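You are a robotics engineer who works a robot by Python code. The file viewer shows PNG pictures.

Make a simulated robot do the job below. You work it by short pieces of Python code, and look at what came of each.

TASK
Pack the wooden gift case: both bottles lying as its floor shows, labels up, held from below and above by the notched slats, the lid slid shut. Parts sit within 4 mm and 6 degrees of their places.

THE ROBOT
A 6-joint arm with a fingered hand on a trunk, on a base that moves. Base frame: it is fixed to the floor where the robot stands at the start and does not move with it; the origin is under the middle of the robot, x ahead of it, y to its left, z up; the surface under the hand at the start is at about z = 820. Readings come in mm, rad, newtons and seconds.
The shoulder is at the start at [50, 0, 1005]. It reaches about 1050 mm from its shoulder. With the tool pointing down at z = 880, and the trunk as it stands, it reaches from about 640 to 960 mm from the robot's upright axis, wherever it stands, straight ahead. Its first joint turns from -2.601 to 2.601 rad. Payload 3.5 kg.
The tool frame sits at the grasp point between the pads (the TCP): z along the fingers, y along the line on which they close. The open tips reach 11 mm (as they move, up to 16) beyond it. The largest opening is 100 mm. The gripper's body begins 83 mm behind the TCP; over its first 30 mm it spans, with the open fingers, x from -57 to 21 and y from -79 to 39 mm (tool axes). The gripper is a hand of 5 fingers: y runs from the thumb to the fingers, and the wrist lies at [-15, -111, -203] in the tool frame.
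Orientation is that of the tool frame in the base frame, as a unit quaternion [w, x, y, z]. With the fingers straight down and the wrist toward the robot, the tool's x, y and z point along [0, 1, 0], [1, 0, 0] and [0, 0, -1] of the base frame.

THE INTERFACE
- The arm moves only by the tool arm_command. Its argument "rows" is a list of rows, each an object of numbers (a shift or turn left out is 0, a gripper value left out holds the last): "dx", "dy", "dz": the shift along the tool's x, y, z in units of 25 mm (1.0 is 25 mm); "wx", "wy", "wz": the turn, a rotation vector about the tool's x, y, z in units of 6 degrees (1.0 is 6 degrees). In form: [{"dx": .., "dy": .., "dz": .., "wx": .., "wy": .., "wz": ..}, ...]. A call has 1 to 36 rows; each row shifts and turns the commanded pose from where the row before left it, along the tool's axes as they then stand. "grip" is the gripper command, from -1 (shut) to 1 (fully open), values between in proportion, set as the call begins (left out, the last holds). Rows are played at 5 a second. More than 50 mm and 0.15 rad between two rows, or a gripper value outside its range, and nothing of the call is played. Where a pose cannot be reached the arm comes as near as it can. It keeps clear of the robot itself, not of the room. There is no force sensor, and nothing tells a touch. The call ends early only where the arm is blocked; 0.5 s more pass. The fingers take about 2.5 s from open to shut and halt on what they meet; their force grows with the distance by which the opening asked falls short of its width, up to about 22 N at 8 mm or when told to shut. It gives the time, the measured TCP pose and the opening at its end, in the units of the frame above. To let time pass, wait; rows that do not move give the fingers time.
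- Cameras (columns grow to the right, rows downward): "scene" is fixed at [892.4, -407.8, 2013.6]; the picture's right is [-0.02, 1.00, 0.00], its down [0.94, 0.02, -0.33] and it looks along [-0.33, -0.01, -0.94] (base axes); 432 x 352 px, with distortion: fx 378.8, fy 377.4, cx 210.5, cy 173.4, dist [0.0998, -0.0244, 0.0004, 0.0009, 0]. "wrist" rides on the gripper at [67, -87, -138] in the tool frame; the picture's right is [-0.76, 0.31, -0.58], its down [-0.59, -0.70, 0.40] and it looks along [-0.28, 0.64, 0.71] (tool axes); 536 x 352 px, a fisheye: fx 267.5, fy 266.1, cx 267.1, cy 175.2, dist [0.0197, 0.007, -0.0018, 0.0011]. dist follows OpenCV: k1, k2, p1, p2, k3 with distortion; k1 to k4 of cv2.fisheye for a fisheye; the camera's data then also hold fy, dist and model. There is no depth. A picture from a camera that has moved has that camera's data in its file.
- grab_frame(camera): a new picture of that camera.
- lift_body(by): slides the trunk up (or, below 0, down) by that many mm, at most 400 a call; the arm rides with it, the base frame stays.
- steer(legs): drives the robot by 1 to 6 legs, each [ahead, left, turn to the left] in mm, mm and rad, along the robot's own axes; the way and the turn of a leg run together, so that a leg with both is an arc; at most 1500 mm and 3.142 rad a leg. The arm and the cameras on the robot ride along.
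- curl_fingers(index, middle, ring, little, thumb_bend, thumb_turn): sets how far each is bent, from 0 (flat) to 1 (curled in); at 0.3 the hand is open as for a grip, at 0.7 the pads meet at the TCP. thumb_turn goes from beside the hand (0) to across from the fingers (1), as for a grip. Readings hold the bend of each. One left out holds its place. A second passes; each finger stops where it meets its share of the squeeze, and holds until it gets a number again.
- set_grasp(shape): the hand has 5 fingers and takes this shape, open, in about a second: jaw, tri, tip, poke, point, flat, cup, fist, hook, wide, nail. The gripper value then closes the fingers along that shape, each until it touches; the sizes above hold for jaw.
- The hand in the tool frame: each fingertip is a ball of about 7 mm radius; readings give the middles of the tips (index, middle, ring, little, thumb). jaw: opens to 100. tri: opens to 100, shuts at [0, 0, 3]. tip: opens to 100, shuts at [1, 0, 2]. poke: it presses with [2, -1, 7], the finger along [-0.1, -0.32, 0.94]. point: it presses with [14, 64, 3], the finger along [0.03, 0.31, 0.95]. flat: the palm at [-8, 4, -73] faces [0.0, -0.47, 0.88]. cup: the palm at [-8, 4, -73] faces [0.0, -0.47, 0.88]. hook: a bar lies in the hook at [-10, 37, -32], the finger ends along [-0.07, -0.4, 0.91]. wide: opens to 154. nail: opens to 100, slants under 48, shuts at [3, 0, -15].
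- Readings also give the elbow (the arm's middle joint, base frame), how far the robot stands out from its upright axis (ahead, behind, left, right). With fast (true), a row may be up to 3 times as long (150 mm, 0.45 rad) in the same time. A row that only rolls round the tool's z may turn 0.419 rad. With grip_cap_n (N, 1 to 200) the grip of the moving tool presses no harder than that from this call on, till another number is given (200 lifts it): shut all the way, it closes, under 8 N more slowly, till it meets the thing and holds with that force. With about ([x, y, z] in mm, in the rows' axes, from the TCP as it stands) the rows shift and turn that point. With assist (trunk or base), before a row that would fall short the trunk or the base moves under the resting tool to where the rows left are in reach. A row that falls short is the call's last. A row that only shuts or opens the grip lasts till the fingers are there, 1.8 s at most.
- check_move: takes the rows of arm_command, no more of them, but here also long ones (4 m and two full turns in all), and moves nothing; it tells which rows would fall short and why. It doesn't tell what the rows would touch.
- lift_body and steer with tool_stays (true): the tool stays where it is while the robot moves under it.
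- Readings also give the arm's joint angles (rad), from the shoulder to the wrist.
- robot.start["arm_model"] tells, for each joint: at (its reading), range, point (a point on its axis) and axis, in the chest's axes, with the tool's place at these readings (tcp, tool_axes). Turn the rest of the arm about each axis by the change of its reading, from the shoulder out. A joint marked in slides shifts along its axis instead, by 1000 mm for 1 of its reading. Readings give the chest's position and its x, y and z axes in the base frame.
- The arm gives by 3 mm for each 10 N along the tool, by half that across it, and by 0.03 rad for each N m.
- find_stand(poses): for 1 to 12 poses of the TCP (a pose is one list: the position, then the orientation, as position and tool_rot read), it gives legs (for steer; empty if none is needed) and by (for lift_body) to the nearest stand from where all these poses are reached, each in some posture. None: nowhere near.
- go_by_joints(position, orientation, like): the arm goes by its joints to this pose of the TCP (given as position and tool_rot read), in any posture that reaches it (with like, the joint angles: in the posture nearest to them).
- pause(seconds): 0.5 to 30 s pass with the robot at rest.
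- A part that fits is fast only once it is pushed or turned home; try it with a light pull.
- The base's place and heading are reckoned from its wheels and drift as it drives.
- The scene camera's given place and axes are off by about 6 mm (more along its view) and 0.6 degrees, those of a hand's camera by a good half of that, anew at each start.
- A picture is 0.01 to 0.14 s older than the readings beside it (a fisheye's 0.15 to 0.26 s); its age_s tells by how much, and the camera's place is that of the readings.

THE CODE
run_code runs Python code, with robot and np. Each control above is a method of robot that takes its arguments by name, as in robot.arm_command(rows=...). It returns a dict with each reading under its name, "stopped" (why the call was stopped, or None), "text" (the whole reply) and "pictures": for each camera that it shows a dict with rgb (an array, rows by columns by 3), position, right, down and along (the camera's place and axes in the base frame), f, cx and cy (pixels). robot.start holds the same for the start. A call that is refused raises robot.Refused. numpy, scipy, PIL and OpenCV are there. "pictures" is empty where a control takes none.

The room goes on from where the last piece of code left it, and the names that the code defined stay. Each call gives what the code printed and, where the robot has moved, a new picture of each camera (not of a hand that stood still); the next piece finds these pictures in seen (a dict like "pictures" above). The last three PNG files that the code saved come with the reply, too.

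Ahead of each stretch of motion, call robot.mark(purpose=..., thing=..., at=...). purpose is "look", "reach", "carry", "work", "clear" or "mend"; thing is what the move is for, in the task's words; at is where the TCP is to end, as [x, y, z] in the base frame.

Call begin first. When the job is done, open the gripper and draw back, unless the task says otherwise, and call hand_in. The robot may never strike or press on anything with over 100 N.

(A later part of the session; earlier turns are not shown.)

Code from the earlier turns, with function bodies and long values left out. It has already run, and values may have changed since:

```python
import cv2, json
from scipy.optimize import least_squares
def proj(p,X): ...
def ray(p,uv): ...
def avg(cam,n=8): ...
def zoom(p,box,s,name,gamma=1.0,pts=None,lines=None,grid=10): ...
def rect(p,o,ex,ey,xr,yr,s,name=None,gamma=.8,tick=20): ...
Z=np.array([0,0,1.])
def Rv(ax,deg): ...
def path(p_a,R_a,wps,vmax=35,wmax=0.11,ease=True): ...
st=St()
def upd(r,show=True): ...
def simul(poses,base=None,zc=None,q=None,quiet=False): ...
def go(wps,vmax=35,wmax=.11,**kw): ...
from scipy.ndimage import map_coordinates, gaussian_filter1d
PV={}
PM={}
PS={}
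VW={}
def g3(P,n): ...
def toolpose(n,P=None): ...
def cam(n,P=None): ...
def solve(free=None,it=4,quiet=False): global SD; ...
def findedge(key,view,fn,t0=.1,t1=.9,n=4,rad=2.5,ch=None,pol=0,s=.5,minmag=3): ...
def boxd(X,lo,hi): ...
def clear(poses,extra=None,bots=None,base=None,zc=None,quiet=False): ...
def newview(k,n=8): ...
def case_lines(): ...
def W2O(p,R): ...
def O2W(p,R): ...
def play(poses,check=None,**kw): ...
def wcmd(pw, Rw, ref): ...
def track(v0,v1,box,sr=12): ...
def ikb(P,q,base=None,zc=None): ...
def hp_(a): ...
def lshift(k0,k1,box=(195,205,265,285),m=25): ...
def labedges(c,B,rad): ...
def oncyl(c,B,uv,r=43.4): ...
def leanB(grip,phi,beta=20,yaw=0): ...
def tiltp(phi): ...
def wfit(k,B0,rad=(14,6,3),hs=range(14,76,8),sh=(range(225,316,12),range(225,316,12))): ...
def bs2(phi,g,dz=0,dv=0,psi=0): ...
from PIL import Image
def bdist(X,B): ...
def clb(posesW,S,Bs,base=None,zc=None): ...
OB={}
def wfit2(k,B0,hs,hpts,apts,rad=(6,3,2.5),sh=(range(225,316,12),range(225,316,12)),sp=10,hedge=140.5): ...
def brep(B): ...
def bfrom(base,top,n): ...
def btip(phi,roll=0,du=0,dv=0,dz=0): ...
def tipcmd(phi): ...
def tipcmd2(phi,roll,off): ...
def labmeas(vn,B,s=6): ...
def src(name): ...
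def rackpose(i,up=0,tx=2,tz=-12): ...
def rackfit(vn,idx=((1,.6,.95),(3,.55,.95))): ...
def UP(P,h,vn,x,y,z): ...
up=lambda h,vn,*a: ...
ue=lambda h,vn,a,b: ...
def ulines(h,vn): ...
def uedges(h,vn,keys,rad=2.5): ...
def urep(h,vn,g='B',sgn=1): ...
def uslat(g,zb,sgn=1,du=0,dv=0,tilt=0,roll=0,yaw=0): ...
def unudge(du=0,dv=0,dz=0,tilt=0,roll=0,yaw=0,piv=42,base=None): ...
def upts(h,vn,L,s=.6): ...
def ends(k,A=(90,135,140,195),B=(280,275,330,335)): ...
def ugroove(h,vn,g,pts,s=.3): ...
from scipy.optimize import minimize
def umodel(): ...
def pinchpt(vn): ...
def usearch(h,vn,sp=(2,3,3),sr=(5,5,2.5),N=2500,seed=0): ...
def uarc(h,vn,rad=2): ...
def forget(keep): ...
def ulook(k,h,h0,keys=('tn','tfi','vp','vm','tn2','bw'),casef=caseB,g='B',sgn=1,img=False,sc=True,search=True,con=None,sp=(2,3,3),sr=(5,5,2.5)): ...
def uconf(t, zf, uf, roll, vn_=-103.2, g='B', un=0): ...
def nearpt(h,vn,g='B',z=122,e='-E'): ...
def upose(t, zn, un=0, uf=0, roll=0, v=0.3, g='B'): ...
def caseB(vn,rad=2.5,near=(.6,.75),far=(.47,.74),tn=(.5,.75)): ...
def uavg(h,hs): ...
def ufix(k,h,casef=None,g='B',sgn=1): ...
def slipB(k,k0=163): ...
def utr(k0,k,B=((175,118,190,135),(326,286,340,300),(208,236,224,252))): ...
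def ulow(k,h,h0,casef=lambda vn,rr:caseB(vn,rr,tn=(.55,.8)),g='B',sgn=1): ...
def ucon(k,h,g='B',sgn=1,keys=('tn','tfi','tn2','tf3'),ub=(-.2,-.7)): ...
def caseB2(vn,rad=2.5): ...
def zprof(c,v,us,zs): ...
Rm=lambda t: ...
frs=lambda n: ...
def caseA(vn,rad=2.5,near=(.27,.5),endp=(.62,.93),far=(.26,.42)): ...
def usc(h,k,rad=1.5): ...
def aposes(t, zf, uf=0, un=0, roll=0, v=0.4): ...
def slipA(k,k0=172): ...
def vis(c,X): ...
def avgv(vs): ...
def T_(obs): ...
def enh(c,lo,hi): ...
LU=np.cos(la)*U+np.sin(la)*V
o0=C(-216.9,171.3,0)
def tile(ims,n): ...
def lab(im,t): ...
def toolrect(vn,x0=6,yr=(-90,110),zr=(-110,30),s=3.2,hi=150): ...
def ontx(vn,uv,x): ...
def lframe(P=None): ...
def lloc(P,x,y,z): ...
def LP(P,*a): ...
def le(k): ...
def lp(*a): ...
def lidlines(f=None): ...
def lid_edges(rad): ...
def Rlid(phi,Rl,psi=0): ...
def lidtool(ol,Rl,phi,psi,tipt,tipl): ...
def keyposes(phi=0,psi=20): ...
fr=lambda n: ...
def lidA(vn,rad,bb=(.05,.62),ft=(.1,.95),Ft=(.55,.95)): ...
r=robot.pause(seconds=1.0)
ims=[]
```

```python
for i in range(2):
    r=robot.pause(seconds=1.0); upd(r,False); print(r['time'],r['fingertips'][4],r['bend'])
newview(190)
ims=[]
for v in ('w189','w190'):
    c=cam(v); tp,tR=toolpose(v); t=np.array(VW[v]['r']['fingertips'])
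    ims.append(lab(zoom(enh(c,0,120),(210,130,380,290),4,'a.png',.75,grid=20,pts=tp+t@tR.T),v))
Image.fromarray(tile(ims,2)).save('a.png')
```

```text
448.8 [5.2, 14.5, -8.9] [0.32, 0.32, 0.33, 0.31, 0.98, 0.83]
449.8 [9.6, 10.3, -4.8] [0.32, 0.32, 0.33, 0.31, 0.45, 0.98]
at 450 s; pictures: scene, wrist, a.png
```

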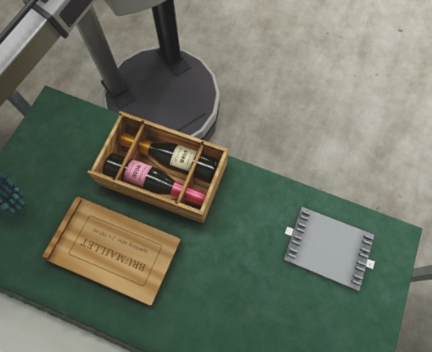

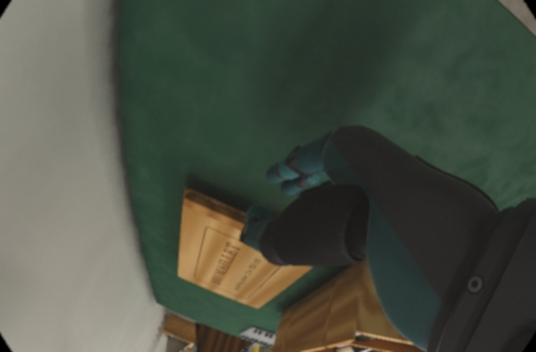

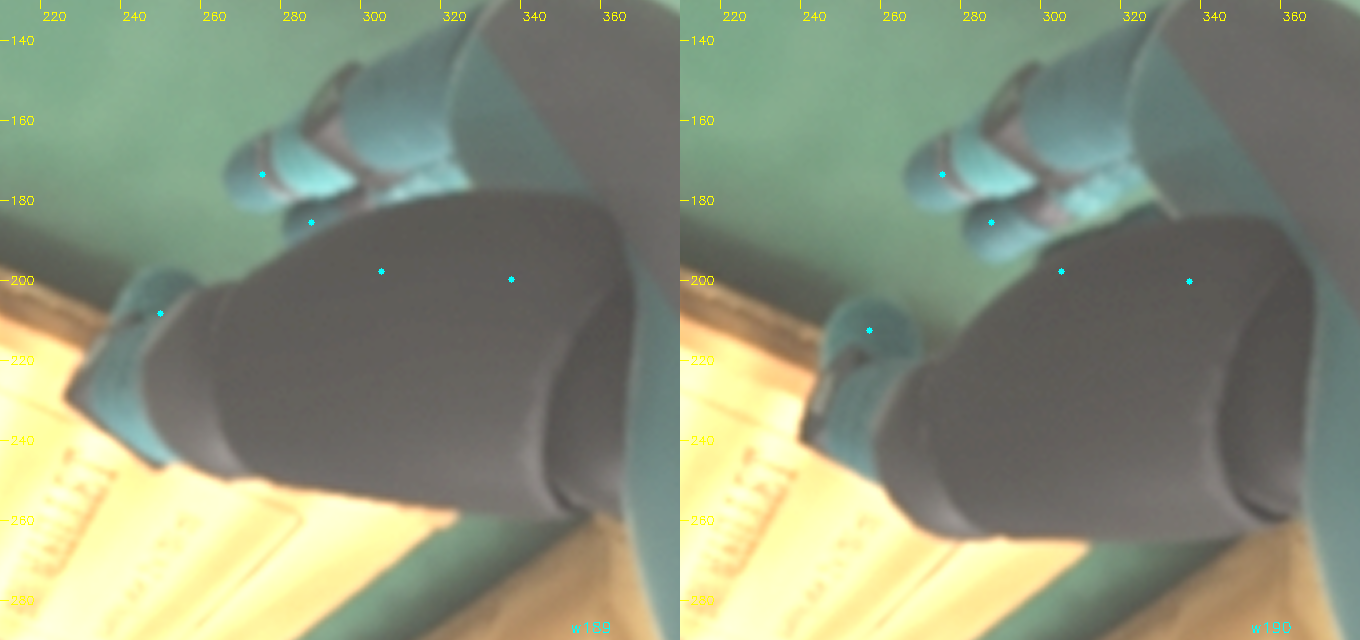

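```python
r=robot.curl_fingers(index=.40,middle=.405,ring=.41,little=.39,thumb_bend=.8,thumb_turn=1); upd(r,False); print(r['time'],r['fingertips'],r['bend'])
for i in range(4):
    r=robot.pause(seconds=.5); upd(r,False); print(r['time'],r['fingertips'][4],r['bend'])
newview(191)
```

```text
451.0 [[6.1, 44.2, 2.7], [-11.0, 44.8, 4.2], [-27.8, 43.9, 1.0], [-43.2, 46.0, -17.1], [4.6, 11.2, -7.2]] [0.4, 0.4, 0.41, 0.39, 0.83, 1.0]
451.5 [4.6, 9.7, -6.9] [0.4, 0.4, 0.41, 0.39, 0.83, 1.0]
452.0 [4.6, 9.7, -6.9] [0.4, 0.4, 0.41, 0.39, 0.83, 1.0]
452.5 [4.6, 9.7, -6.9] [0.4, 0.4, 0.41, 0.39, 0.83, 1.0]
453.1 [4.6, 9.7, -6.9] [0.4, 0.4, 0.41, 0.39, 0.83, 1.0]
at 453 s; pictures: scene, wrist
```

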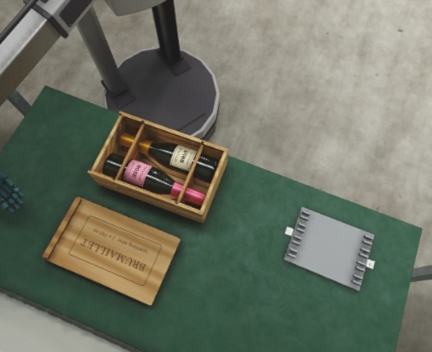

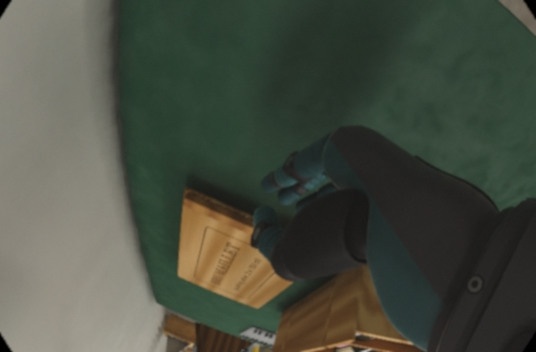

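```python
MCP=np.array([[6,28,-73],[-11,28,-71],[-28,28,-74],[-43,24,-79.]])
def fsph(tips):
    tips=np.array(tips,float); S=[]
    for i in range(4):
        for t,r_ in ((0,7),(.24,8),(.49,9.3),(.75,9.3),(1,13.5 if i<3 else 12)):
            S.append(np.r_[tips[i]+(MCP[i]-tips[i])*t,r_-(0 if i<3 else .7)])
    S.append(np.r_[tips[4],7.5]); return np.array(S)
def gripose(tips,psi=25,slope=5.4,x0=9,lat=20,ztip=8.7,dx=0,dz=0):
    ol,Rl=lframe(); tips=np.array(tips,float); d=(tips[:3]-MCP[:3]).mean(0); al=np.degrees(np.arctan2(d[1],d[2]))
    R=Rv(Rl[:,1],slope)@Rlid(-al,Rl,psi); X=tips@R.T
    p=ol+Rl[:,0]*(x0+dx)-Rl[:,1]*lat-X[4]; p[2]=PV['zt']+ztip-X[:4,2].min()+dz; return p,R
def gclear(P,tips):
    ol,Rl=lframe(); S=fsph(tips); X=(P[0]+S[:,:3]@P[1].T-ol)@Rl; L,W,T=PV['l_L'],PV['l_W'],PV['l_T']
    dl=np.minimum(boxd(X,(0,-W,0),(L,W,T)),boxd(X,(0,-97,T),(PV['l_bw'],97,T+PV['l_bh'])))-S[:,3]; dt=X[:,2]+ol[2]-PV['zt']-S[:,3]
    print('tips lid xyz',X[[0,5,10,15,20]].round(1).tolist()); print(' lid',dl[:20].reshape(4,5).min(1).round(1),'thumb',dl[20].round(1),'table',dt[:20].reshape(4,5).min(1).round(1),dt[:20].reshape(4,5)[:,0].round(1))
tp_=np.array(st.r['fingertips']); tp_[:4,1]+=4; tp_[:4,2]-=.9
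for sl in (4.5,5.4,6.5):
    P=gripose(tp_,slope=sl); gclear(P,tp_)
q=ikb(W2O(*P),st.r['joint angles']); print(q, np.degrees(np.arcsin(P[1][2,2])))
P=gripose(tp_,dx=-85,dz=6); print(ikb(W2O(*P),st.r['joint angles']))
```

```text
tips lid xyz [[22.4, -29.2, -5.8], [31.0, -14.4, -6.6], [35.1, 2.3, -6.9], [25.8, 23.4, -13.0], [9.0, -20.0, 30.2]]
 lid [-3.5 -4.4 -4.9 -1.6] thumb 7.3 table [7.7 7.6 6.4 2.4] [8.9 8.1 7.8 2.4]
tips lid xyz [[21.8, -29.2, -5.7], [30.4, -14.4, -6.7], [34.5, 2.3, -7.1], [25.1, 23.4, -13.0], [9.0, -20.0, 30.5]]
 lid [-3.8 -4.4 -5.3 -1.7] thumb 7.6 table [8.9 8.  7.4 2.4] [9.  8.  7.6 2.4]
tips lid xyz [[21.1, -29.2, -5.7], [29.7, -14.4, -6.8], [33.8, 2.3, -7.3], [24.2, 23.4, -13.0], [9.0, -20.0, 30.8]]
 lid [-4.2 -4.2 -5.7 -1.8] thumb 7.9 table [9.1 7.9 7.4 2.4] [9.1 7.9 7.4 2.4]
[ 1.11  1.24  0.    0.29  1.18 -1.12  1.36] 9.355304442790144
[ 1.23  1.25  0.    0.3   1.18 -1.23  1.33]
at 453 s; pictures: none, as the robot has not moved
```

```python
r=robot.curl_fingers(index=.37,middle=.37,ring=.375,little=.42,thumb_bend=.8,thumb_turn=1); upd(r)
tp_=np.array(st.r['fingertips'])
for sl in (5,6):
    P=gripose(tp_,slope=sl); gclear(P,tp_)
newview(192)
for rad in (2.5,1.6):
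    n=lidA('w192',rad,bb=(.05,.4),Ft=(.1,.95)); solve(lambda n:n.startswith(('D1t','D1w','w192','w186')),it=2)
print(n,g3(PV,'D1t'),g3(PV,'D1w'))
```

```text
t 454.2 stopped None pos [ 651.9 -978.   942.9] err [0.4 0.2 0. ] rot err deg [-0.03 -0.08 -0.07] gap 22.5
 q [1.269, 1.389, 0.0, 0.307, 0.871, -1.391, 1.487] chest [-160.1, -710.9, 1209.4] base [-158.4, -708.5, 0.668]
 tips [[6.5, 46.1, 3.3], [-10.9, 47.7, 4.0], [-28.0, 49.1, 0.8], [-43.2, 42.5, -15.8], [4.6, 9.7, -6.9]] bend [0.38, 0.37, 0.37, 0.42, 0.83, 1.0]
tips lid xyz [[22.6, -29.8, -8.4], [30.7, -14.5, -10.5], [35.3, 2.2, -13.0], [25.9, 23.5, -10.0], [9.0, -20.0, 25.6]]
 lid [-0.7 -1.1 -0.  -1.4] thumb 2.7 table [4.3 4.  1.7 5.4] [6.4 4.3 1.7 5.4]
tips lid xyz [[22.0, -29.8, -8.1], [30.1, -14.5, -10.4], [34.6, 2.2, -13.0], [25.2, 23.5, -9.8], [9.0, -20.0, 26.1]]
 lid [-1.2 -1.4 -0.6 -1.7] thumb 3.2 table [5.8 4.3 1.7 5.6] [6.6 4.3 1.7 5.6]
rms 0.45 worst [('Lw192Bb', np.float64(0.8)), ('Lw186Bb', np.float64(0.7)), ('Lw186bb', np.float64(0.6)), ('Lw192bb', np.float64(0.5)), ('a2', np.float64(0.3)), ('a1', np.float64(0.3))]
rms 0.45 worst [('Lw192Bb', np.float64(0.7)), ('Lw186Bb', np.float64(0.7)), ('Lw186bb', np.float64(0.6)), ('Lw192bb', np.float64(0.5)), ('a2', np.float64(0.3)), ('a1', np.float64(0.3))]
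[7, 4, 6, 6] [-11.69   0.83  -1.46] [ 0.02  0.06 -1.63]
at 454 s; pictures: scene, wrist
```

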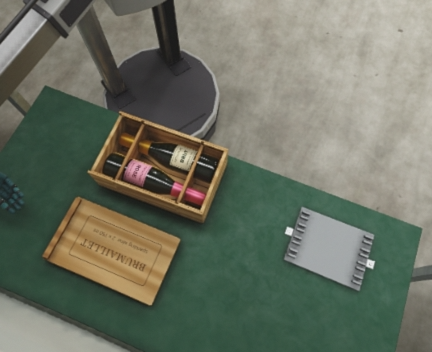

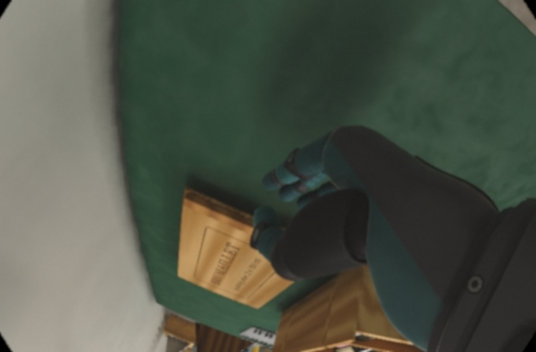

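```python
TP=np.array([[6.2,46.7,2.8],[-11,47.8,4.0],[-28,48.7,.7],[-43.3,43,-15.8],[4.6,10,-7.]])
def gripose2(x,tips=TP,psi=25,x0=9,lat=20,dx=0,dz=0):
    sl,ro,zth=x; ol,Rl=lframe(); d=(tips[:3]-MCP[:3]).mean(0); al=np.degrees(np.arctan2(d[1],d[2]))
    R=Rv(Rl[:,0],ro)@Rv(Rl[:,1],sl)@Rlid(-al,Rl,psi); return ol+Rl@np.array([x0+dx,-lat,zth+dz])-R@tips[4],R
def gmin(P,tips=TP):
    ol,Rl=lframe(); S=fsph(tips); X=(P[0]+S[:,:3]@P[1].T-ol)@Rl; L,W,T=PV['l_L'],PV['l_W'],PV['l_T']
    dl=np.minimum(boxd(X,(0,-W,0),(L,W,T)),boxd(X,(0,-97,T),(PV['l_bw'],97,T+PV['l_bh'])))-S[:,3]; dt=X[:,2]+ol[2]-PV['zt']-S[:,3]; return np.r_[dl,dt]
res=minimize(lambda x:np.log(np.exp(-gmin(gripose2(x))*2).sum()),[5,0,25],method='Nelder-Mead'); XG=res.x; print(XG); gclear(gripose2(XG),TP)
Ppre=gripose2(XG,dx=-85,dz=9); Pc=wcmd(*Ppre,'w192')
rows=path(st.cp,st.cR,[Pc],vmax=22,wmax=.07); qs=simul(rows); clear([O2W(*P) for P in rows],fsph(TP),bots={})
print([round(gmin(O2W(*P)).min(),1) for P in rows])
r=play(rows,check=True); newview(193)
```

```text
[ 4.94 -0.65 23.96]
tips lid xyz [[22.5, -29.8, -10.2], [30.9, -14.8, -11.9], [35.3, 1.8, -14.2], [26.1, 23.1, -12.3], [9.0, -20.0, 24.0]]
 lid [1.1 0.4 1.6 0.7] thumb 1.1 table [2.5 2.1 0.5 3.1] [4.5 2.8 0.5 3.1]
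n 6 min margins [1.29 0.58 9.   0.1  1.68 0.63 1.53] min|q6| 1.22 end q [ 1.23  1.24  0.    0.3   1.18 -1.22  1.32] max step [0.01 0.03 0.   0.   0.08 0.04 0.04]
{'hand/table': (12.1, 5, 6), 'held/table': (9.3, 5, 10)}
[np.float64(60.7), np.float64(50.4), np.float64(36.9), np.float64(23.6), np.float64(13.8), np.float64(9.3)]
t 455.9 stopped None pos [ 678.7 -927.1  890.1] err [ 0.89 -1.78  3.03] rot err deg [-0.36  0.34 -0.06] gap 23.6
 q [1.218, 1.251, 0.0, 0.305, 1.169, -1.218, 1.328] chest [-162.7, -711.2, 1209.4] base [-158.4, -708.5, 0.668]
 tips [[6.4, 48.3, 2.0], [-10.4, 43.9, 4.7], [-28.0, 49.1, 0.8], [-43.2, 42.5, -15.8], [4.6, 9.7, -6.9]] bend [0.37, 0.4, 0.37, 0.42, 0.83, 1.0]
at 456 s; pictures: scene, wrist
```

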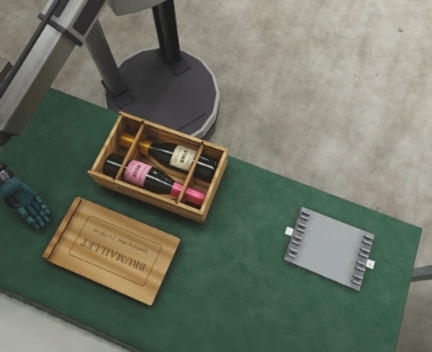

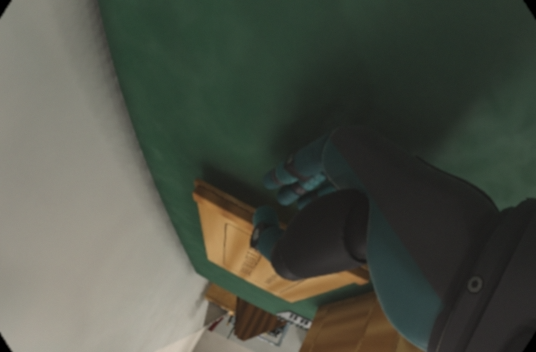

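```python
vn='w193'
for rad in (3.5,2.5,1.6):
    n=lidA(vn,rad,bb=(.05,.38),Ft=(.1,.95)); solve(lambda n:n.startswith(('D1t','D1w','w192','w186',vn)),it=2,quiet=rad>2)
print(n,g3(PV,'D1t'),g3(PV,'D1w'),g3(PV,vn+'t'),g3(PV,vn+'w'))
gclear(toolpose(vn),np.array(st.r['fingertips']))
print([track('w192','w193',b,5) for b in ((262,172,280,192),(276,186,296,206),(296,196,310,210),(250,205,275,235))])
w=avg('wrist',30); c=dict(cam(vn)); c['rgb']=w['rgb']
zoom(enh(c,0,160),(170,130,400,330),4.5,'a.png',.8,lines=lidlines()+case_lines(),grid=20)
zoom(enh(c,10,60),(180,130,330,240),8,'b.png',1,grid=10)
ol,Rl=lframe(); o_=np.r_[ol[:2],PV['zt']]
rect(enh(c,12,50),o_,Rl[:,1],-Rl[:,0],(-135,40),(-70,60),6,'c.png',gamma=1,tick=10)
```

```text
rms 0.48 worst [('Lw193Bb', np.float64(0.8)), ('Lw192Bb', np.float64(0.7)), ('Lw186Bb', np.float64(0.7)), ('Lw193bb', np.float64(0.7)), ('Lw186bb', np.float64(0.6)), ('Lw192bb', np.float64(0.5))]
[7, 4, 6, 5] [-11.16   1.37  -1.42] [ 0.06  0.03 -1.63] [-0.26  0.9  -0.8 ] [ 0.13 -0.06 -0.01]
tips lid xyz [[-63.6, -30.7, -0.7], [-54.8, -16.1, 3.3], [-50.1, 0.9, -3.3], [-59.6, 22.2, -0.4], [-76.3, -21.0, 35.6]]
 lid [56.6 47.8 43.3 53.3] thumb 71.4 table [14.  13.8 11.4 15. ] [14.  18.  11.4 15. ]
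[(-0.5, -2.0, 0.84), (-1.25, 1.5, 0.85), (1.0, -0.75, 0.94), (0.0, -1.0, 0.91)]
at 456 s; pictures: a.png, b.png, c.png
```

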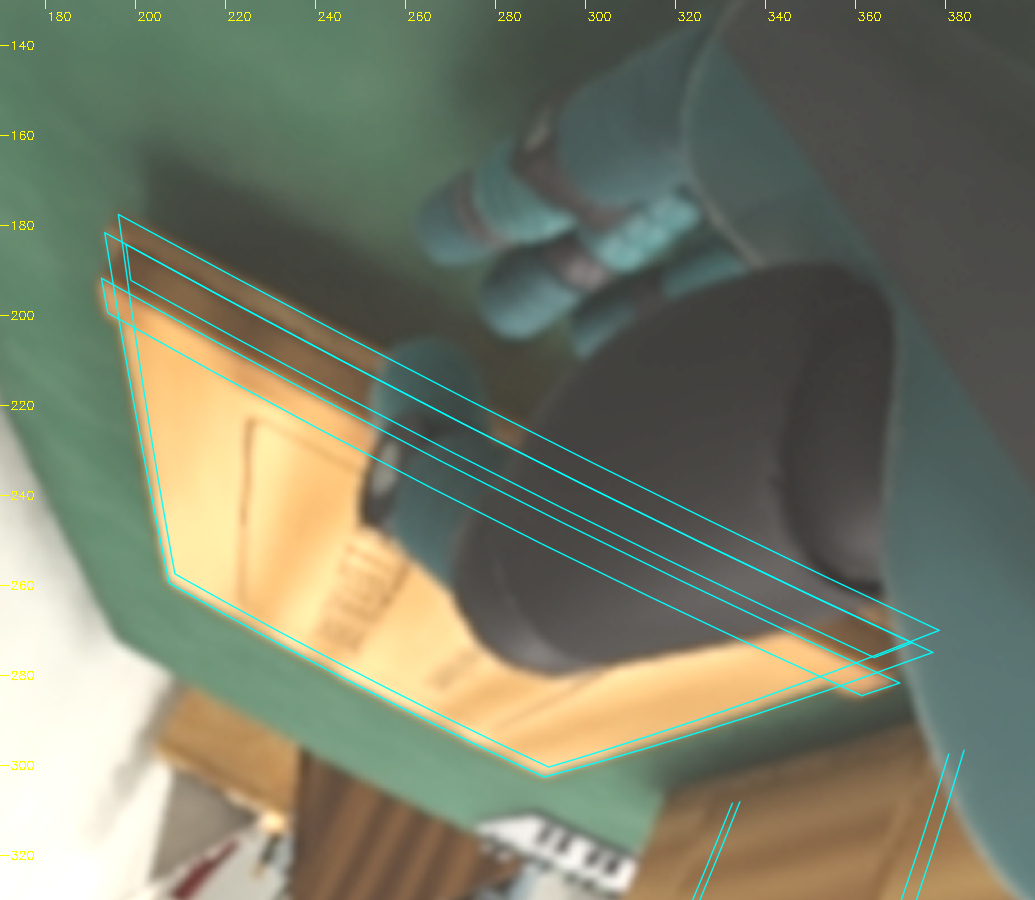

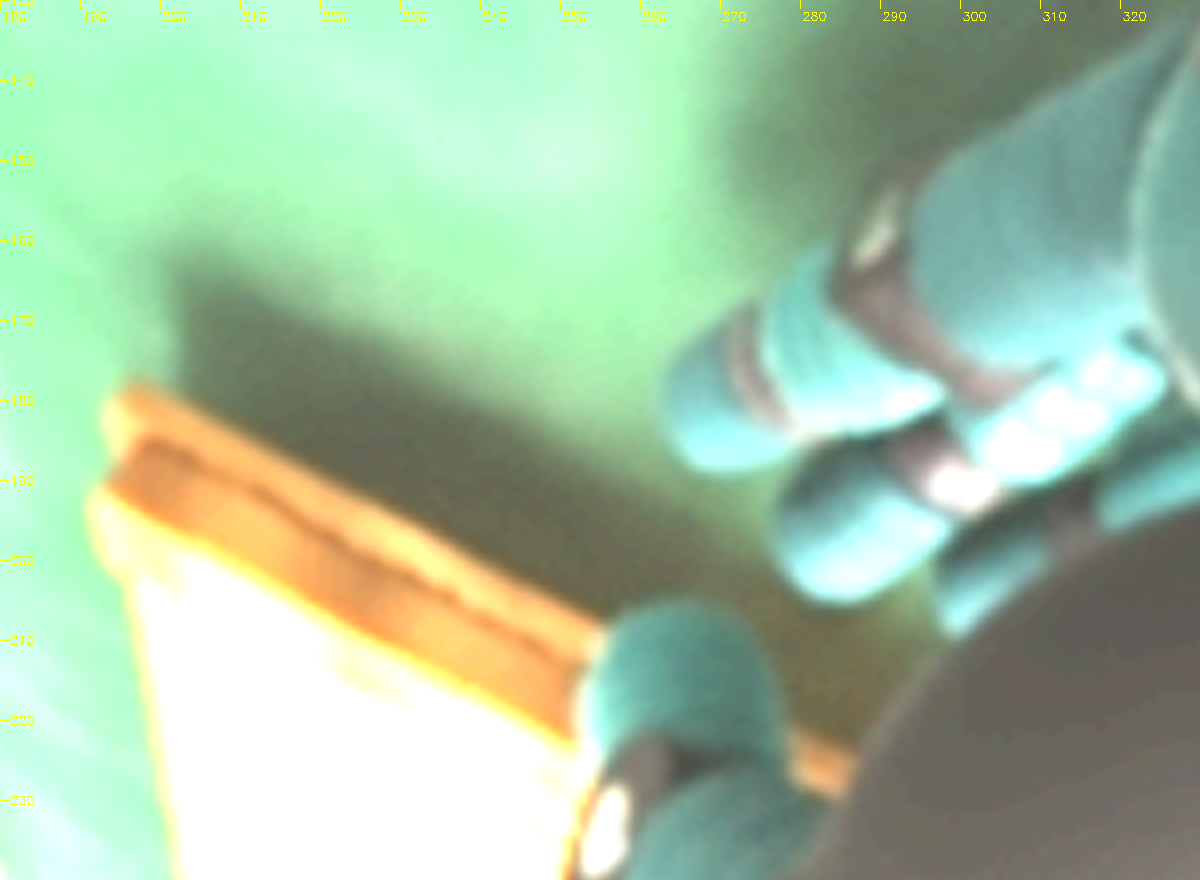

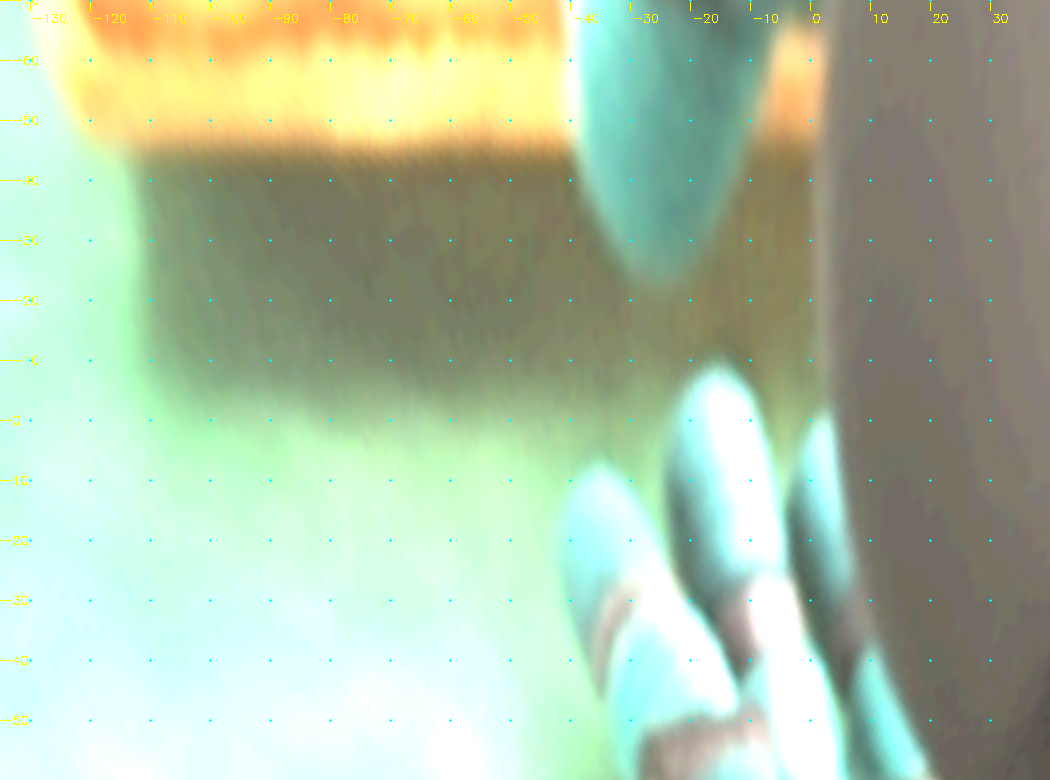

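```python
w=avg('wrist',80); c=dict(cam('w193')); c['rgb']=w['rgb']; print(c['rgb'].dtype)
def rectf(p,o,ex,ey,xr,yr,s):
    xs=np.arange(xr[0],xr[1],1/s); ys=np.arange(yr[0],yr[1],1/s); Xg,Yg=np.meshgrid(xs,ys); X=np.array(o,float)+Xg.reshape(-1,1)*np.array(ex)+Yg.reshape(-1,1)*np.array(ey)
    q=proj(p,X).reshape(len(ys),len(xs),2).astype(np.float32); return cv2.remap(p['rgb'].astype(np.float32),q[...,0],q[...,1],cv2.INTER_LINEAR)
im=rectf(c,o_,Rl[:,1],-Rl[:,0],(-125,10),(-55,15),8)
a=np.clip((im-[25,24,18])/14*255,0,255).astype(np.uint8)
g=im[...,0]-im[...,1]; b=np.repeat(np.clip((g+8)/14*255,0,255)[...,None],3,2).astype(np.uint8)
Image.fromarray(np.vstack([a,b])).save('a.png')
c2=avgv(['w134']); im2=rectf(c2,o0,LU,-Z,(-20,60),(-30,10),10)
c3=avgv(['w132']); im3=rectf(c3,o0,LU,-Z,(-20,60),(-30,10),10)
c4=avgv(['w131']); im4=rectf(c4,o0,LU,-Z,(-20,60),(-30,10),10)
c5=avgv(['w135']); im5=rectf(c5,o0,LU,-Z,(-10,70),(-30,10),10)
Image.fromarray(tile([np.clip((i-[22,22,18])/22*255,0,255).astype(np.uint8) for i in (im2,im3,im4,im5)],2)).save('b.png')
for x in range(0,46,4): print(x,[im[int((-x+55)*8)-4:int((-x+55)*8)+4,int((y0+125)*8):int((y0+125+10)*8)].mean((0,1)).round(1).tolist() for y0 in (-105,-88,-70,-52)])
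```

```text
uint8
0 [[38.0, 47.5, 38.5], [38.5, 45.79999923706055, 37.599998474121094], [38.29999923706055, 44.599998474121094, 36.79999923706055], [37.400001525878906, 43.400001525878906, 35.29999923706055]]
4 [[35.5, 43.099998474121094, 35.29999923706055], [34.900001525878906, 39.900001525878906, 33.70000076293945], [34.599998474121094, 38.79999923706055, 32.79999923706055], [34.900001525878906, 38.900001525878906, 32.29999923706055]]
8 [[33.400001525878906, 39.099998474121094, 32.5], [33.0, 36.400001525878906, 31.100000381469727], [32.0, 34.5, 29.700000762939453], [32.79999923706055, 35.099998474121094, 29.600000381469727]]
12 [[32.29999923706055, 36.900001525878906, 31.0], [32.0, 34.599998474121094, 29.799999237060547], [31.100000381469727, 32.70000076293945, 28.200000762939453], [31.600000381469727, 33.099998474121094, 28.200000762939453]]
16 [[32.0, 35.900001525878906, 30.5], [31.5, 33.400001525878906, 28.899999618530273], [30.799999237060547, 32.0, 27.700000762939453], [31.299999237060547, 32.099998474121094, 27.399999618530273]]
20 [[32.0, 35.5, 30.299999237060547], [30.799999237060547, 32.5, 28.299999237060547], [30.5, 31.600000381469727, 27.0], [31.200000762939453, 31.399999618530273, 27.0]]
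24 [[31.899999618530273, 35.099998474121094, 30.100000381469727], [30.5, 32.099998474121094, 27.899999618530273], [30.200000762939453, 31.0, 27.0], [31.100000381469727, 31.299999237060547, 27.0]]
28 [[31.600000381469727, 34.79999923706055, 29.799999237060547], [30.0, 31.299999237060547, 27.299999237060547], [30.899999618530273, 31.0, 27.0], [31.200000762939453, 31.0, 26.5]]
32 [[31.5, 34.20000076293945, 29.200000762939453], [30.0, 31.0, 27.0], [31.299999237060547, 31.100000381469727, 27.0], [31.399999618530273, 31.0, 26.100000381469727]]
36 [[31.299999237060547, 33.599998474121094, 28.799999237060547], [30.299999237060547, 31.0, 27.0], [31.299999237060547, 31.100000381469727, 26.899999618530273], [31.5, 31.0, 26.0]]
40 [[31.799999237060547, 33.0, 27.700000762939453], [31.5, 31.0, 26.200000762939453], [32.20000076293945, 31.0, 25.700000762939453], [32.0, 31.0, 25.399999618530273]]
44 [[37.5, 34.599998474121094, 27.200000762939453], [37.70000076293945, 34.099998474121094, 26.700000762939453], [39.0, 34.900001525878906, 26.399999618530273], [38.70000076293945, 33.900001525878906, 25.799999237060547]]
at 456 s; pictures: a.png, b.png
```

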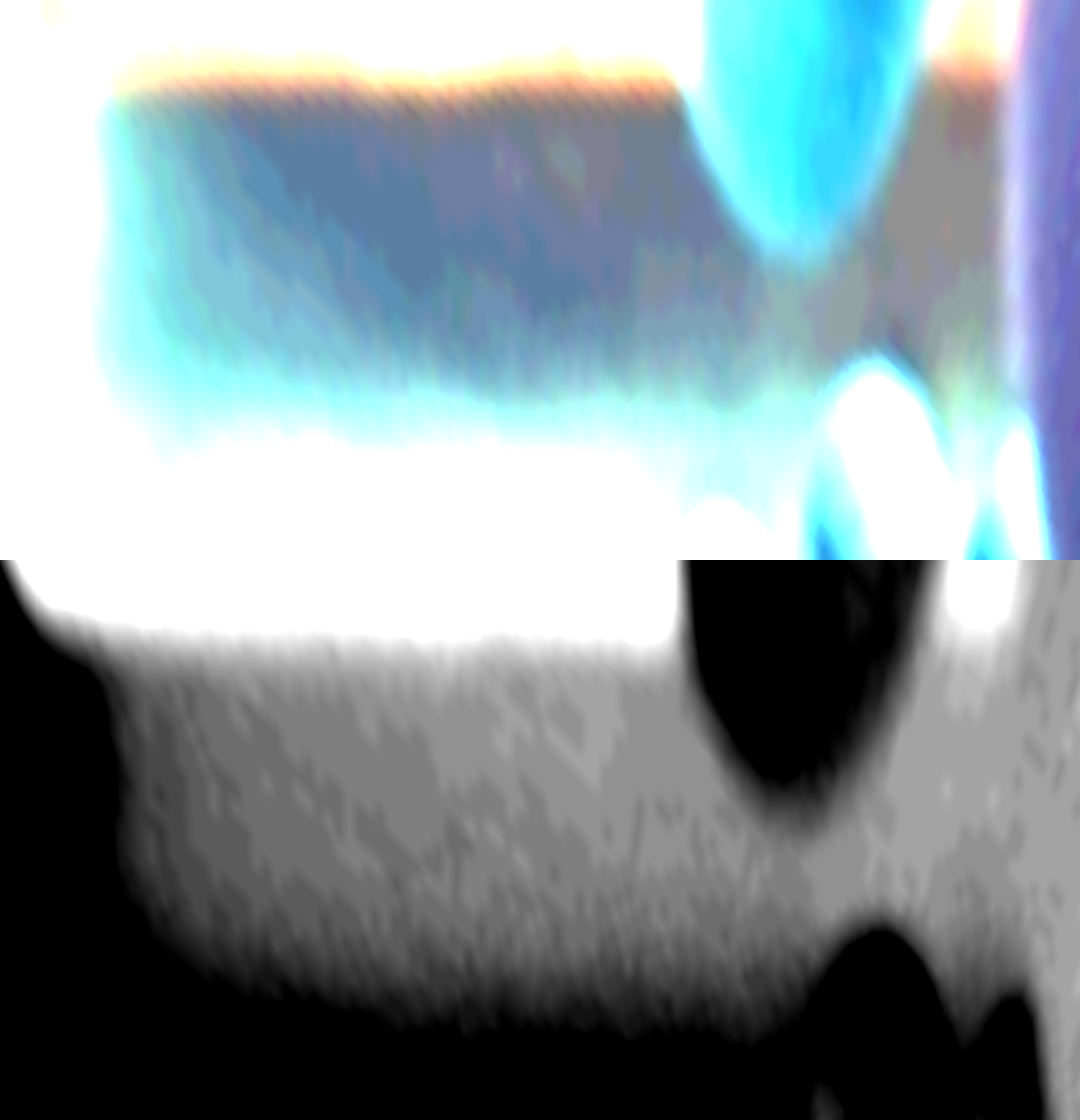

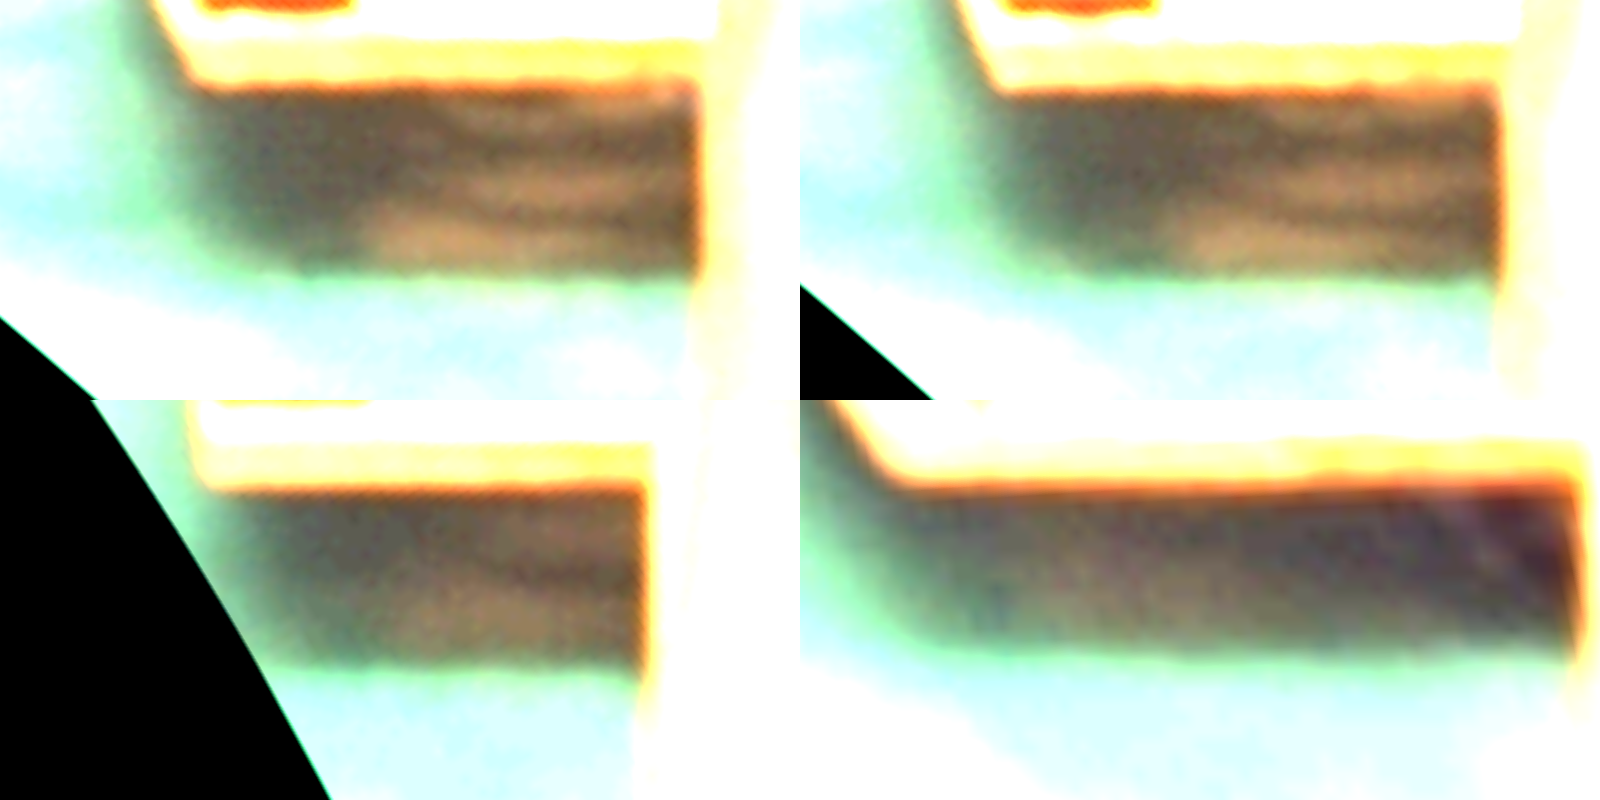

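```python
def tipfit(vn,i,ang=(70,230),x=None,r=7.):
    c=cam(vn); tp,tR=toolpose(vn); t=np.array(VW[vn]['r']['fingertips'][i],float); im=c['rgb'].astype(float); ch=im[...,2]-.5*im[...,1]-.3*im[...,0]
    for it in range(3):
        X=tp+tR@t; q0=proj(c,X)[0]; rp=c['f']*r/np.linalg.norm(X-c['position']); pts=[]
        for a in np.radians(np.linspace(*ang,14)):
            d=np.array([np.cos(a),np.sin(a)]); s=np.arange(rp-4,rp+4,.1); P_=q0+s[:,None]*d; pr=map_coordinates(ch,[P_[:,1],P_[:,0]],order=1); g=-gaussian_filter1d(pr,7,order=1,mode='nearest'); pts.append(P_[g.argmax()])
        pts=np.array(pts); rs=least_squares(lambda z:np.r_[np.linalg.norm(pts-z[:2],axis=1)-z[2],(z[2]-rp)*1.5],[*q0,rp],loss='soft_l1',f_scale=.4); z=rs.x
        d=ray(c,z[:2])[0]@tR; o_=(c['position']-tp)@tR
        if i<4:
            L=np.linalg.norm((TP[i]-MCP[i])[1:]); ss=np.linspace(120,260,1401); Xs=o_+ss[:,None]*d; k=np.argmin((np.linalg.norm((Xs-MCP[i])[:,1:],axis=1)-L)**2+(Xs[:,0]-TP[i,0])**2); t=Xs[k]
        else:
            t=o_+d*((t-o_)@d)
    return t.round(1),(z[2]-rp).round(1)
for v in ('w191','w192','w193'):
    print(v,[tipfit(v,i,a) for i,a in ((0,(80,220)),(1,(50,190)),(4,(200,350)))],VW[v]['r']['fingertips'][:2])
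```

```text
w191 [(array([ 5.8, 44.2,  3.2]), np.float64(0.0)), (array([-11.6,  44.5,   4.5]), np.float64(-0.4)), (array([ 4.1,  9.4, -6.9]), np.float64(1.9))] [[6.1, 44.2, 2.7], [-11.0, 44.8, 4.2]]
w192 [(array([ 5.9, 46.6,  2.7]), np.float64(0.1)), (array([-11.4,  47.7,   3.8]), np.float64(-0.3)), (array([ 4.4,  9.5, -6.9]), np.float64(1.3))] [[6.5, 46.1, 3.3], [-10.9, 47.7, 4.0]]
w193 [(array([ 6. , 47. ,  2.7]), np.float64(-0.4)), (array([-11. ,  44.8,   4.7]), np.float64(-0.1)), (array([ 4.3,  9.4, -6.8]), np.float64(1.3))] [[6.4, 48.3, 2.0], [-10.4, 43.9, 4.7]]
at 456 s; pictures: none, as the robot has not moved
```

```python
Pa=wcmd(*gripose2(XG,dx=-55,dz=3),'w193'); Pb=wcmd(*gripose2(XG,dx=-20,dz=1),'w193')
r=go([Pa,Pb],vmax=14,check=False); vn='w194'; newview(194)
def lidreg(vn,pv=None,bb=(.05,.3),Ft=(.1,.95),near=None):
    if pv: 
        for a in 'xyz': PV[vn+'t'+a]=PM[vn+'t'+a]+PV[pv+'t'+a]-PM[pv+'t'+a]
    for rad in (3,2.2,1.6):
        n=lidA(vn,rad,bb=bb,Ft=Ft); n.append(len(findedge('L'+vn+'nt',vn,le('nt'),.25,.95,6,rad=rad,ch=(1,-.7,0)))); solve(lambda n:n.startswith(('D1t','D1w','w192','w186','w193',vn)),it=2,quiet=rad>2)
    print(n,g3(PV,'D1t'),g3(PV,'D1w'),g3(PV,vn+'t'),g3(PV,vn+'w'))
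lidreg(vn,'w193')
tips=np.array(st.r['fingertips'],float); tips[0]=tipfit(vn,0,(80,220))[0]; tips[1]=tipfit(vn,1,(50,190))[0]; print(tips)
gclear(toolpose(vn),tips)
zoom(enh(cam(vn),0,160),(170,110,420,330),4.5,'a.png',.8,lines=lidlines()+case_lines(),grid=20)
```

```text
t 457.8 stopped None pos [ 698.5 -866.7  883.3] err [ 0.12 -3.34  6.58] rot err deg [-1.36  1.06  0.07] gap 23.5
 q [1.131, 1.241, 0.0, 0.297, 1.173, -1.136, 1.356] chest [-162.9, -710.4, 1209.4] base [-158.4, -708.5, 0.668]
 tips [[6.4, 48.3, 2.0], [-11.5, 35.2, 6.4], [-27.4, 46.5, 1.2], [-43.2, 42.5, -15.8], [4.6, 9.7, -6.9]] bend [0.37, 0.47, 0.38, 0.42, 0.82, 1.0]
rms 0.67 worst [('Lw194Ft', np.float64(1.8)), ('Lw193Bb', np.float64(0.9)), ('Lw186Bb', np.float64(0.9)), ('Lw192Bb', np.float64(0.8)), ('Lw193bb', np.float64(0.8)), ('Lw194ft', np.float64(0.8))]
[7, 4, 2, 0, 6] [-11.4    0.47  -1.04] [-0.06 -0.03 -1.8 ] [ 0.08  1.65 -1.42] [-0.16  0.04 -0.09]
[[  6.1  47.2   2.7]
 [-11.5  35.5   5.9]
 [-27.4  46.5   1.2]
 [-43.2  42.5 -15.8]
 [  4.6   9.7  -6.9]]
tips lid xyz [[-2.6, -28.3, -5.2], [6.4, -12.4, 5.9], [10.2, 2.7, -6.5], [1.1, 24.4, -6.1], [-15.0, -18.8, 30.2]]
 lid [-1.2 -7.4 -0.5 -0.2] thumb 13.6 table [9.6 9.6 8.2 9.4] [ 9.6 20.7  8.2  9.4]
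at 458 s; pictures: scene, wrist, a.png
```

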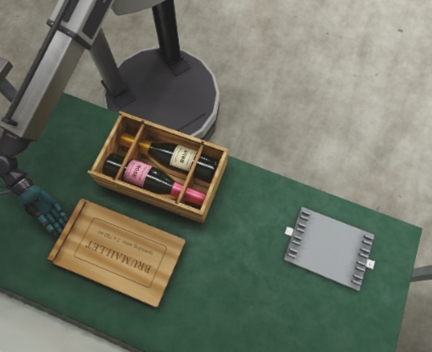

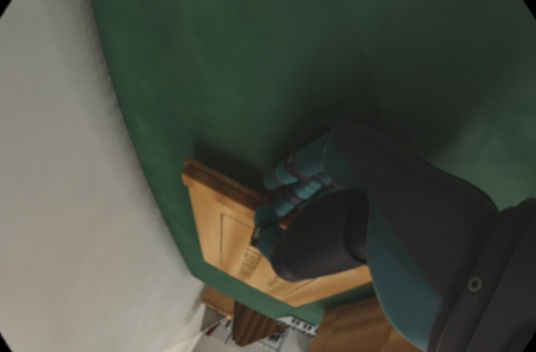

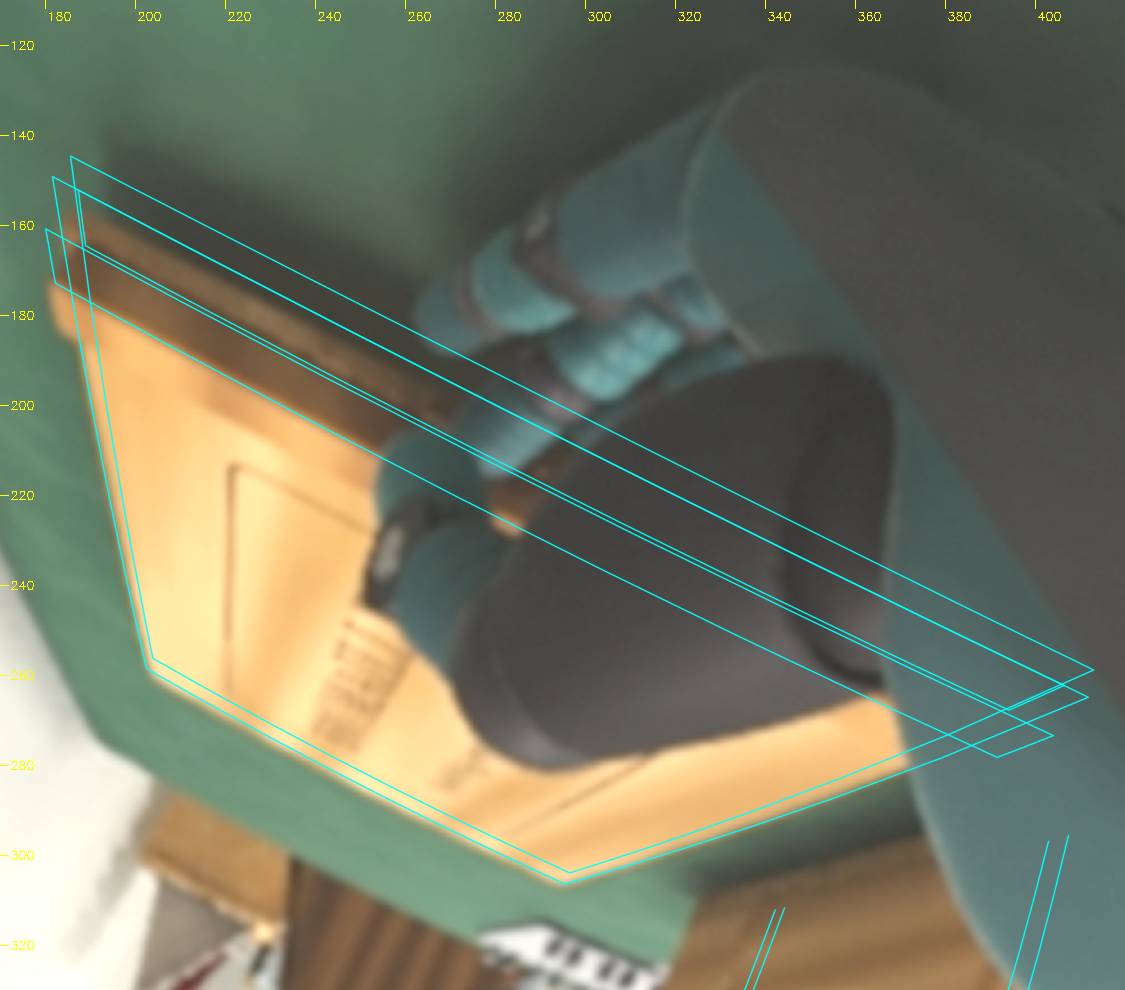

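```python
forget(['none'])
L0={k:PV[k] for k in PV if k.startswith('l_')}
# restore the station from the views taken before the lid moved
for a in 'xyz': PV['w194t'+a]=PM['w194t'+a]; PV['w194w'+a]=0
lidreg('w193',bb=(.05,.38))
forget(['none'])
for k in ('L','W','T','bw','bh','bl','b0','z'): PS['l_'+k]=0; 
for k in ('x','y','a'): PM['l_'+k]=PV['l_'+k]; PS['l_'+k]=15 if k!='a' else 3
for a in 'xyz': PM['w194t'+a]=PV['w194t'+a]=0; PS['w194t'+a]=1.
ol,Rl=lframe(); PV['l_x'],PV['l_y']=(ol+Rl[:,0]*13)[:2]
def lidscene(v,rad,bb=None,nt=(.08,.95),ft=(.08,.95),Ft=(.08,.92)):
    n=[]
    for k,t in (('nt',nt),('ft',ft),('Ft',Ft),('bb',bb)):
        if t: n.append(len(findedge('L'+v+k,v,le(k),*t,6,rad=rad,ch=(1,-.7,0))))
    return n
for rad in (3,2,1.6):
    n=lidscene('s194',rad)+lidA('w194',rad+1,bb=(.05,.3),Ft=(.1,.95)); n.append(len(findedge('Lw194nt','w194',le('nt'),.25,.95,6,rad=rad,ch=(1,-.7,0))))
    solve(lambda n:n in('l_x','l_y','l_a') or n.startswith('w194'),it=2,quiet=rad>2)
ol2,Rl2=lframe(); print(n,'lid moved',(ol2-ol)@Rl,PV['l_a']-L0['l_a'],g3(PV,'w194t'),g3(PV,'w194w'))
for v,tips in (('w193',np.array([[6,47,2.7],[-11,44.8,4.7],[-28,49.1,.8],[-43.2,42.5,-15.8],[4.4,9.5,-6.9]])),('w194',np.array([[6.1,47.2,2.7],[-11.5,35.5,5.9],[-27.4,46.5,1.2],[-43.2,42.5,-15.8],[4.4,9.5,-6.9]]))):
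    p,R=toolpose(v); S=fsph(tips); X=p+S[:,:3]@R.T; print(v,'axis heights over table\n',(X[:20,2]-PV['zt']).reshape(4,5).round(1)); gclear((p,R),tips)
ims=[]
for v in ('w1','w193','w194'):
    c=cam(v); tp,tR=toolpose(v); t=np.array(VW[v]['r']['fingertips'],float)
    ims.append(lab(zoom(enh(c,0,130),(255,140,345,230),6,'a.png',.75,grid=10,lines=[tp+np.array([t[i],MCP[i]])@tR.T for i in range(3)]),v))
Image.fromarray(tile(ims,3)).save('a.png')
```

```text
rms 0.52 worst [('Lw193Bb', np.float64(0.9)), ('Lw193bb', np.float64(0.7)), ('Lw193ft', np.float64(0.2)), ('Lw193Ft', np.float64(0.2)), ('Lw193nt', np.float64(0.1))]
[7, 4, 6, 5, 6] [-11.55  -0.2   -1.07] [ 0.03 -0.03 -1.68] [-0.49  0.83 -1.13] [ 0.09 -0.03 -0.  ]
rms 0.58 worst [('Lw194Bb', np.float64(1.3)), ('Lw194bb', np.float64(0.8)), ('Ls194nt', np.float64(0.4)), ('Lw194nt', np.float64(0.3)), ('Ls194ft', np.float64(0.2)), ('Ls194Ft', np.float64(0.2))]
rms 0.59 worst [('Lw194Bb', np.float64(1.3)), ('Lw194bb', np.float64(0.8)), ('Ls194nt', np.float64(0.3)), ('Lw194nt', np.float64(0.3)), ('Ls194ft', np.float64(0.2)), ('Lw194ft', np.float64(0.2))]
[6, 6, 6, 7, 4, 6, 6, 6] lid moved [15.64 -0.63  0.  ] 0.4743347238466953 [-0.15  0.82 -1.23] [-0.06  0.02  0.02]
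w193 axis heights over table
 [[23.5 24.8 26.1 27.5 28.9]
 [25.2 26.  26.8 27.6 28.4]
 [19.5 21.3 23.2 25.2 27.1]
 [22.4 24.1 25.8 27.7 29.5]]
tips lid xyz [[-81.5, -28.2, 1.7], [-72.7, -13.4, 3.5], [-68.3, 3.0, -2.2], [-77.6, 24.4, 0.6], [-94.6, -18.4, 36.9]]
 lid [74.5 65.7 61.4 71.3] thumb 89.5 table [15.4 14.9 12.5 16.1] [16.5 18.2 12.5 16.1]
w194 axis heights over table
 [[16.5 18.2 19.9 21.7 23.4]
 [27.6 26.5 25.3 24.1 22.9]
 [15.2 16.7 18.3 19.9 21.5]
 [15.7 17.6 19.7 21.8 23.9]]
tips lid xyz [[-19.2, -27.8, -5.2], [-10.3, -11.9, 5.9], [-6.4, 3.2, -6.5], [-15.3, 24.9, -6.1], [-31.7, -18.0, 30.3]]
 lid [12.9  3.3  2.1 10.2] thumb 27.5 table [9.5 9.4 8.  9.4] [ 9.5 20.6  8.2  9.4]
at 458 s; pictures: a.png
```

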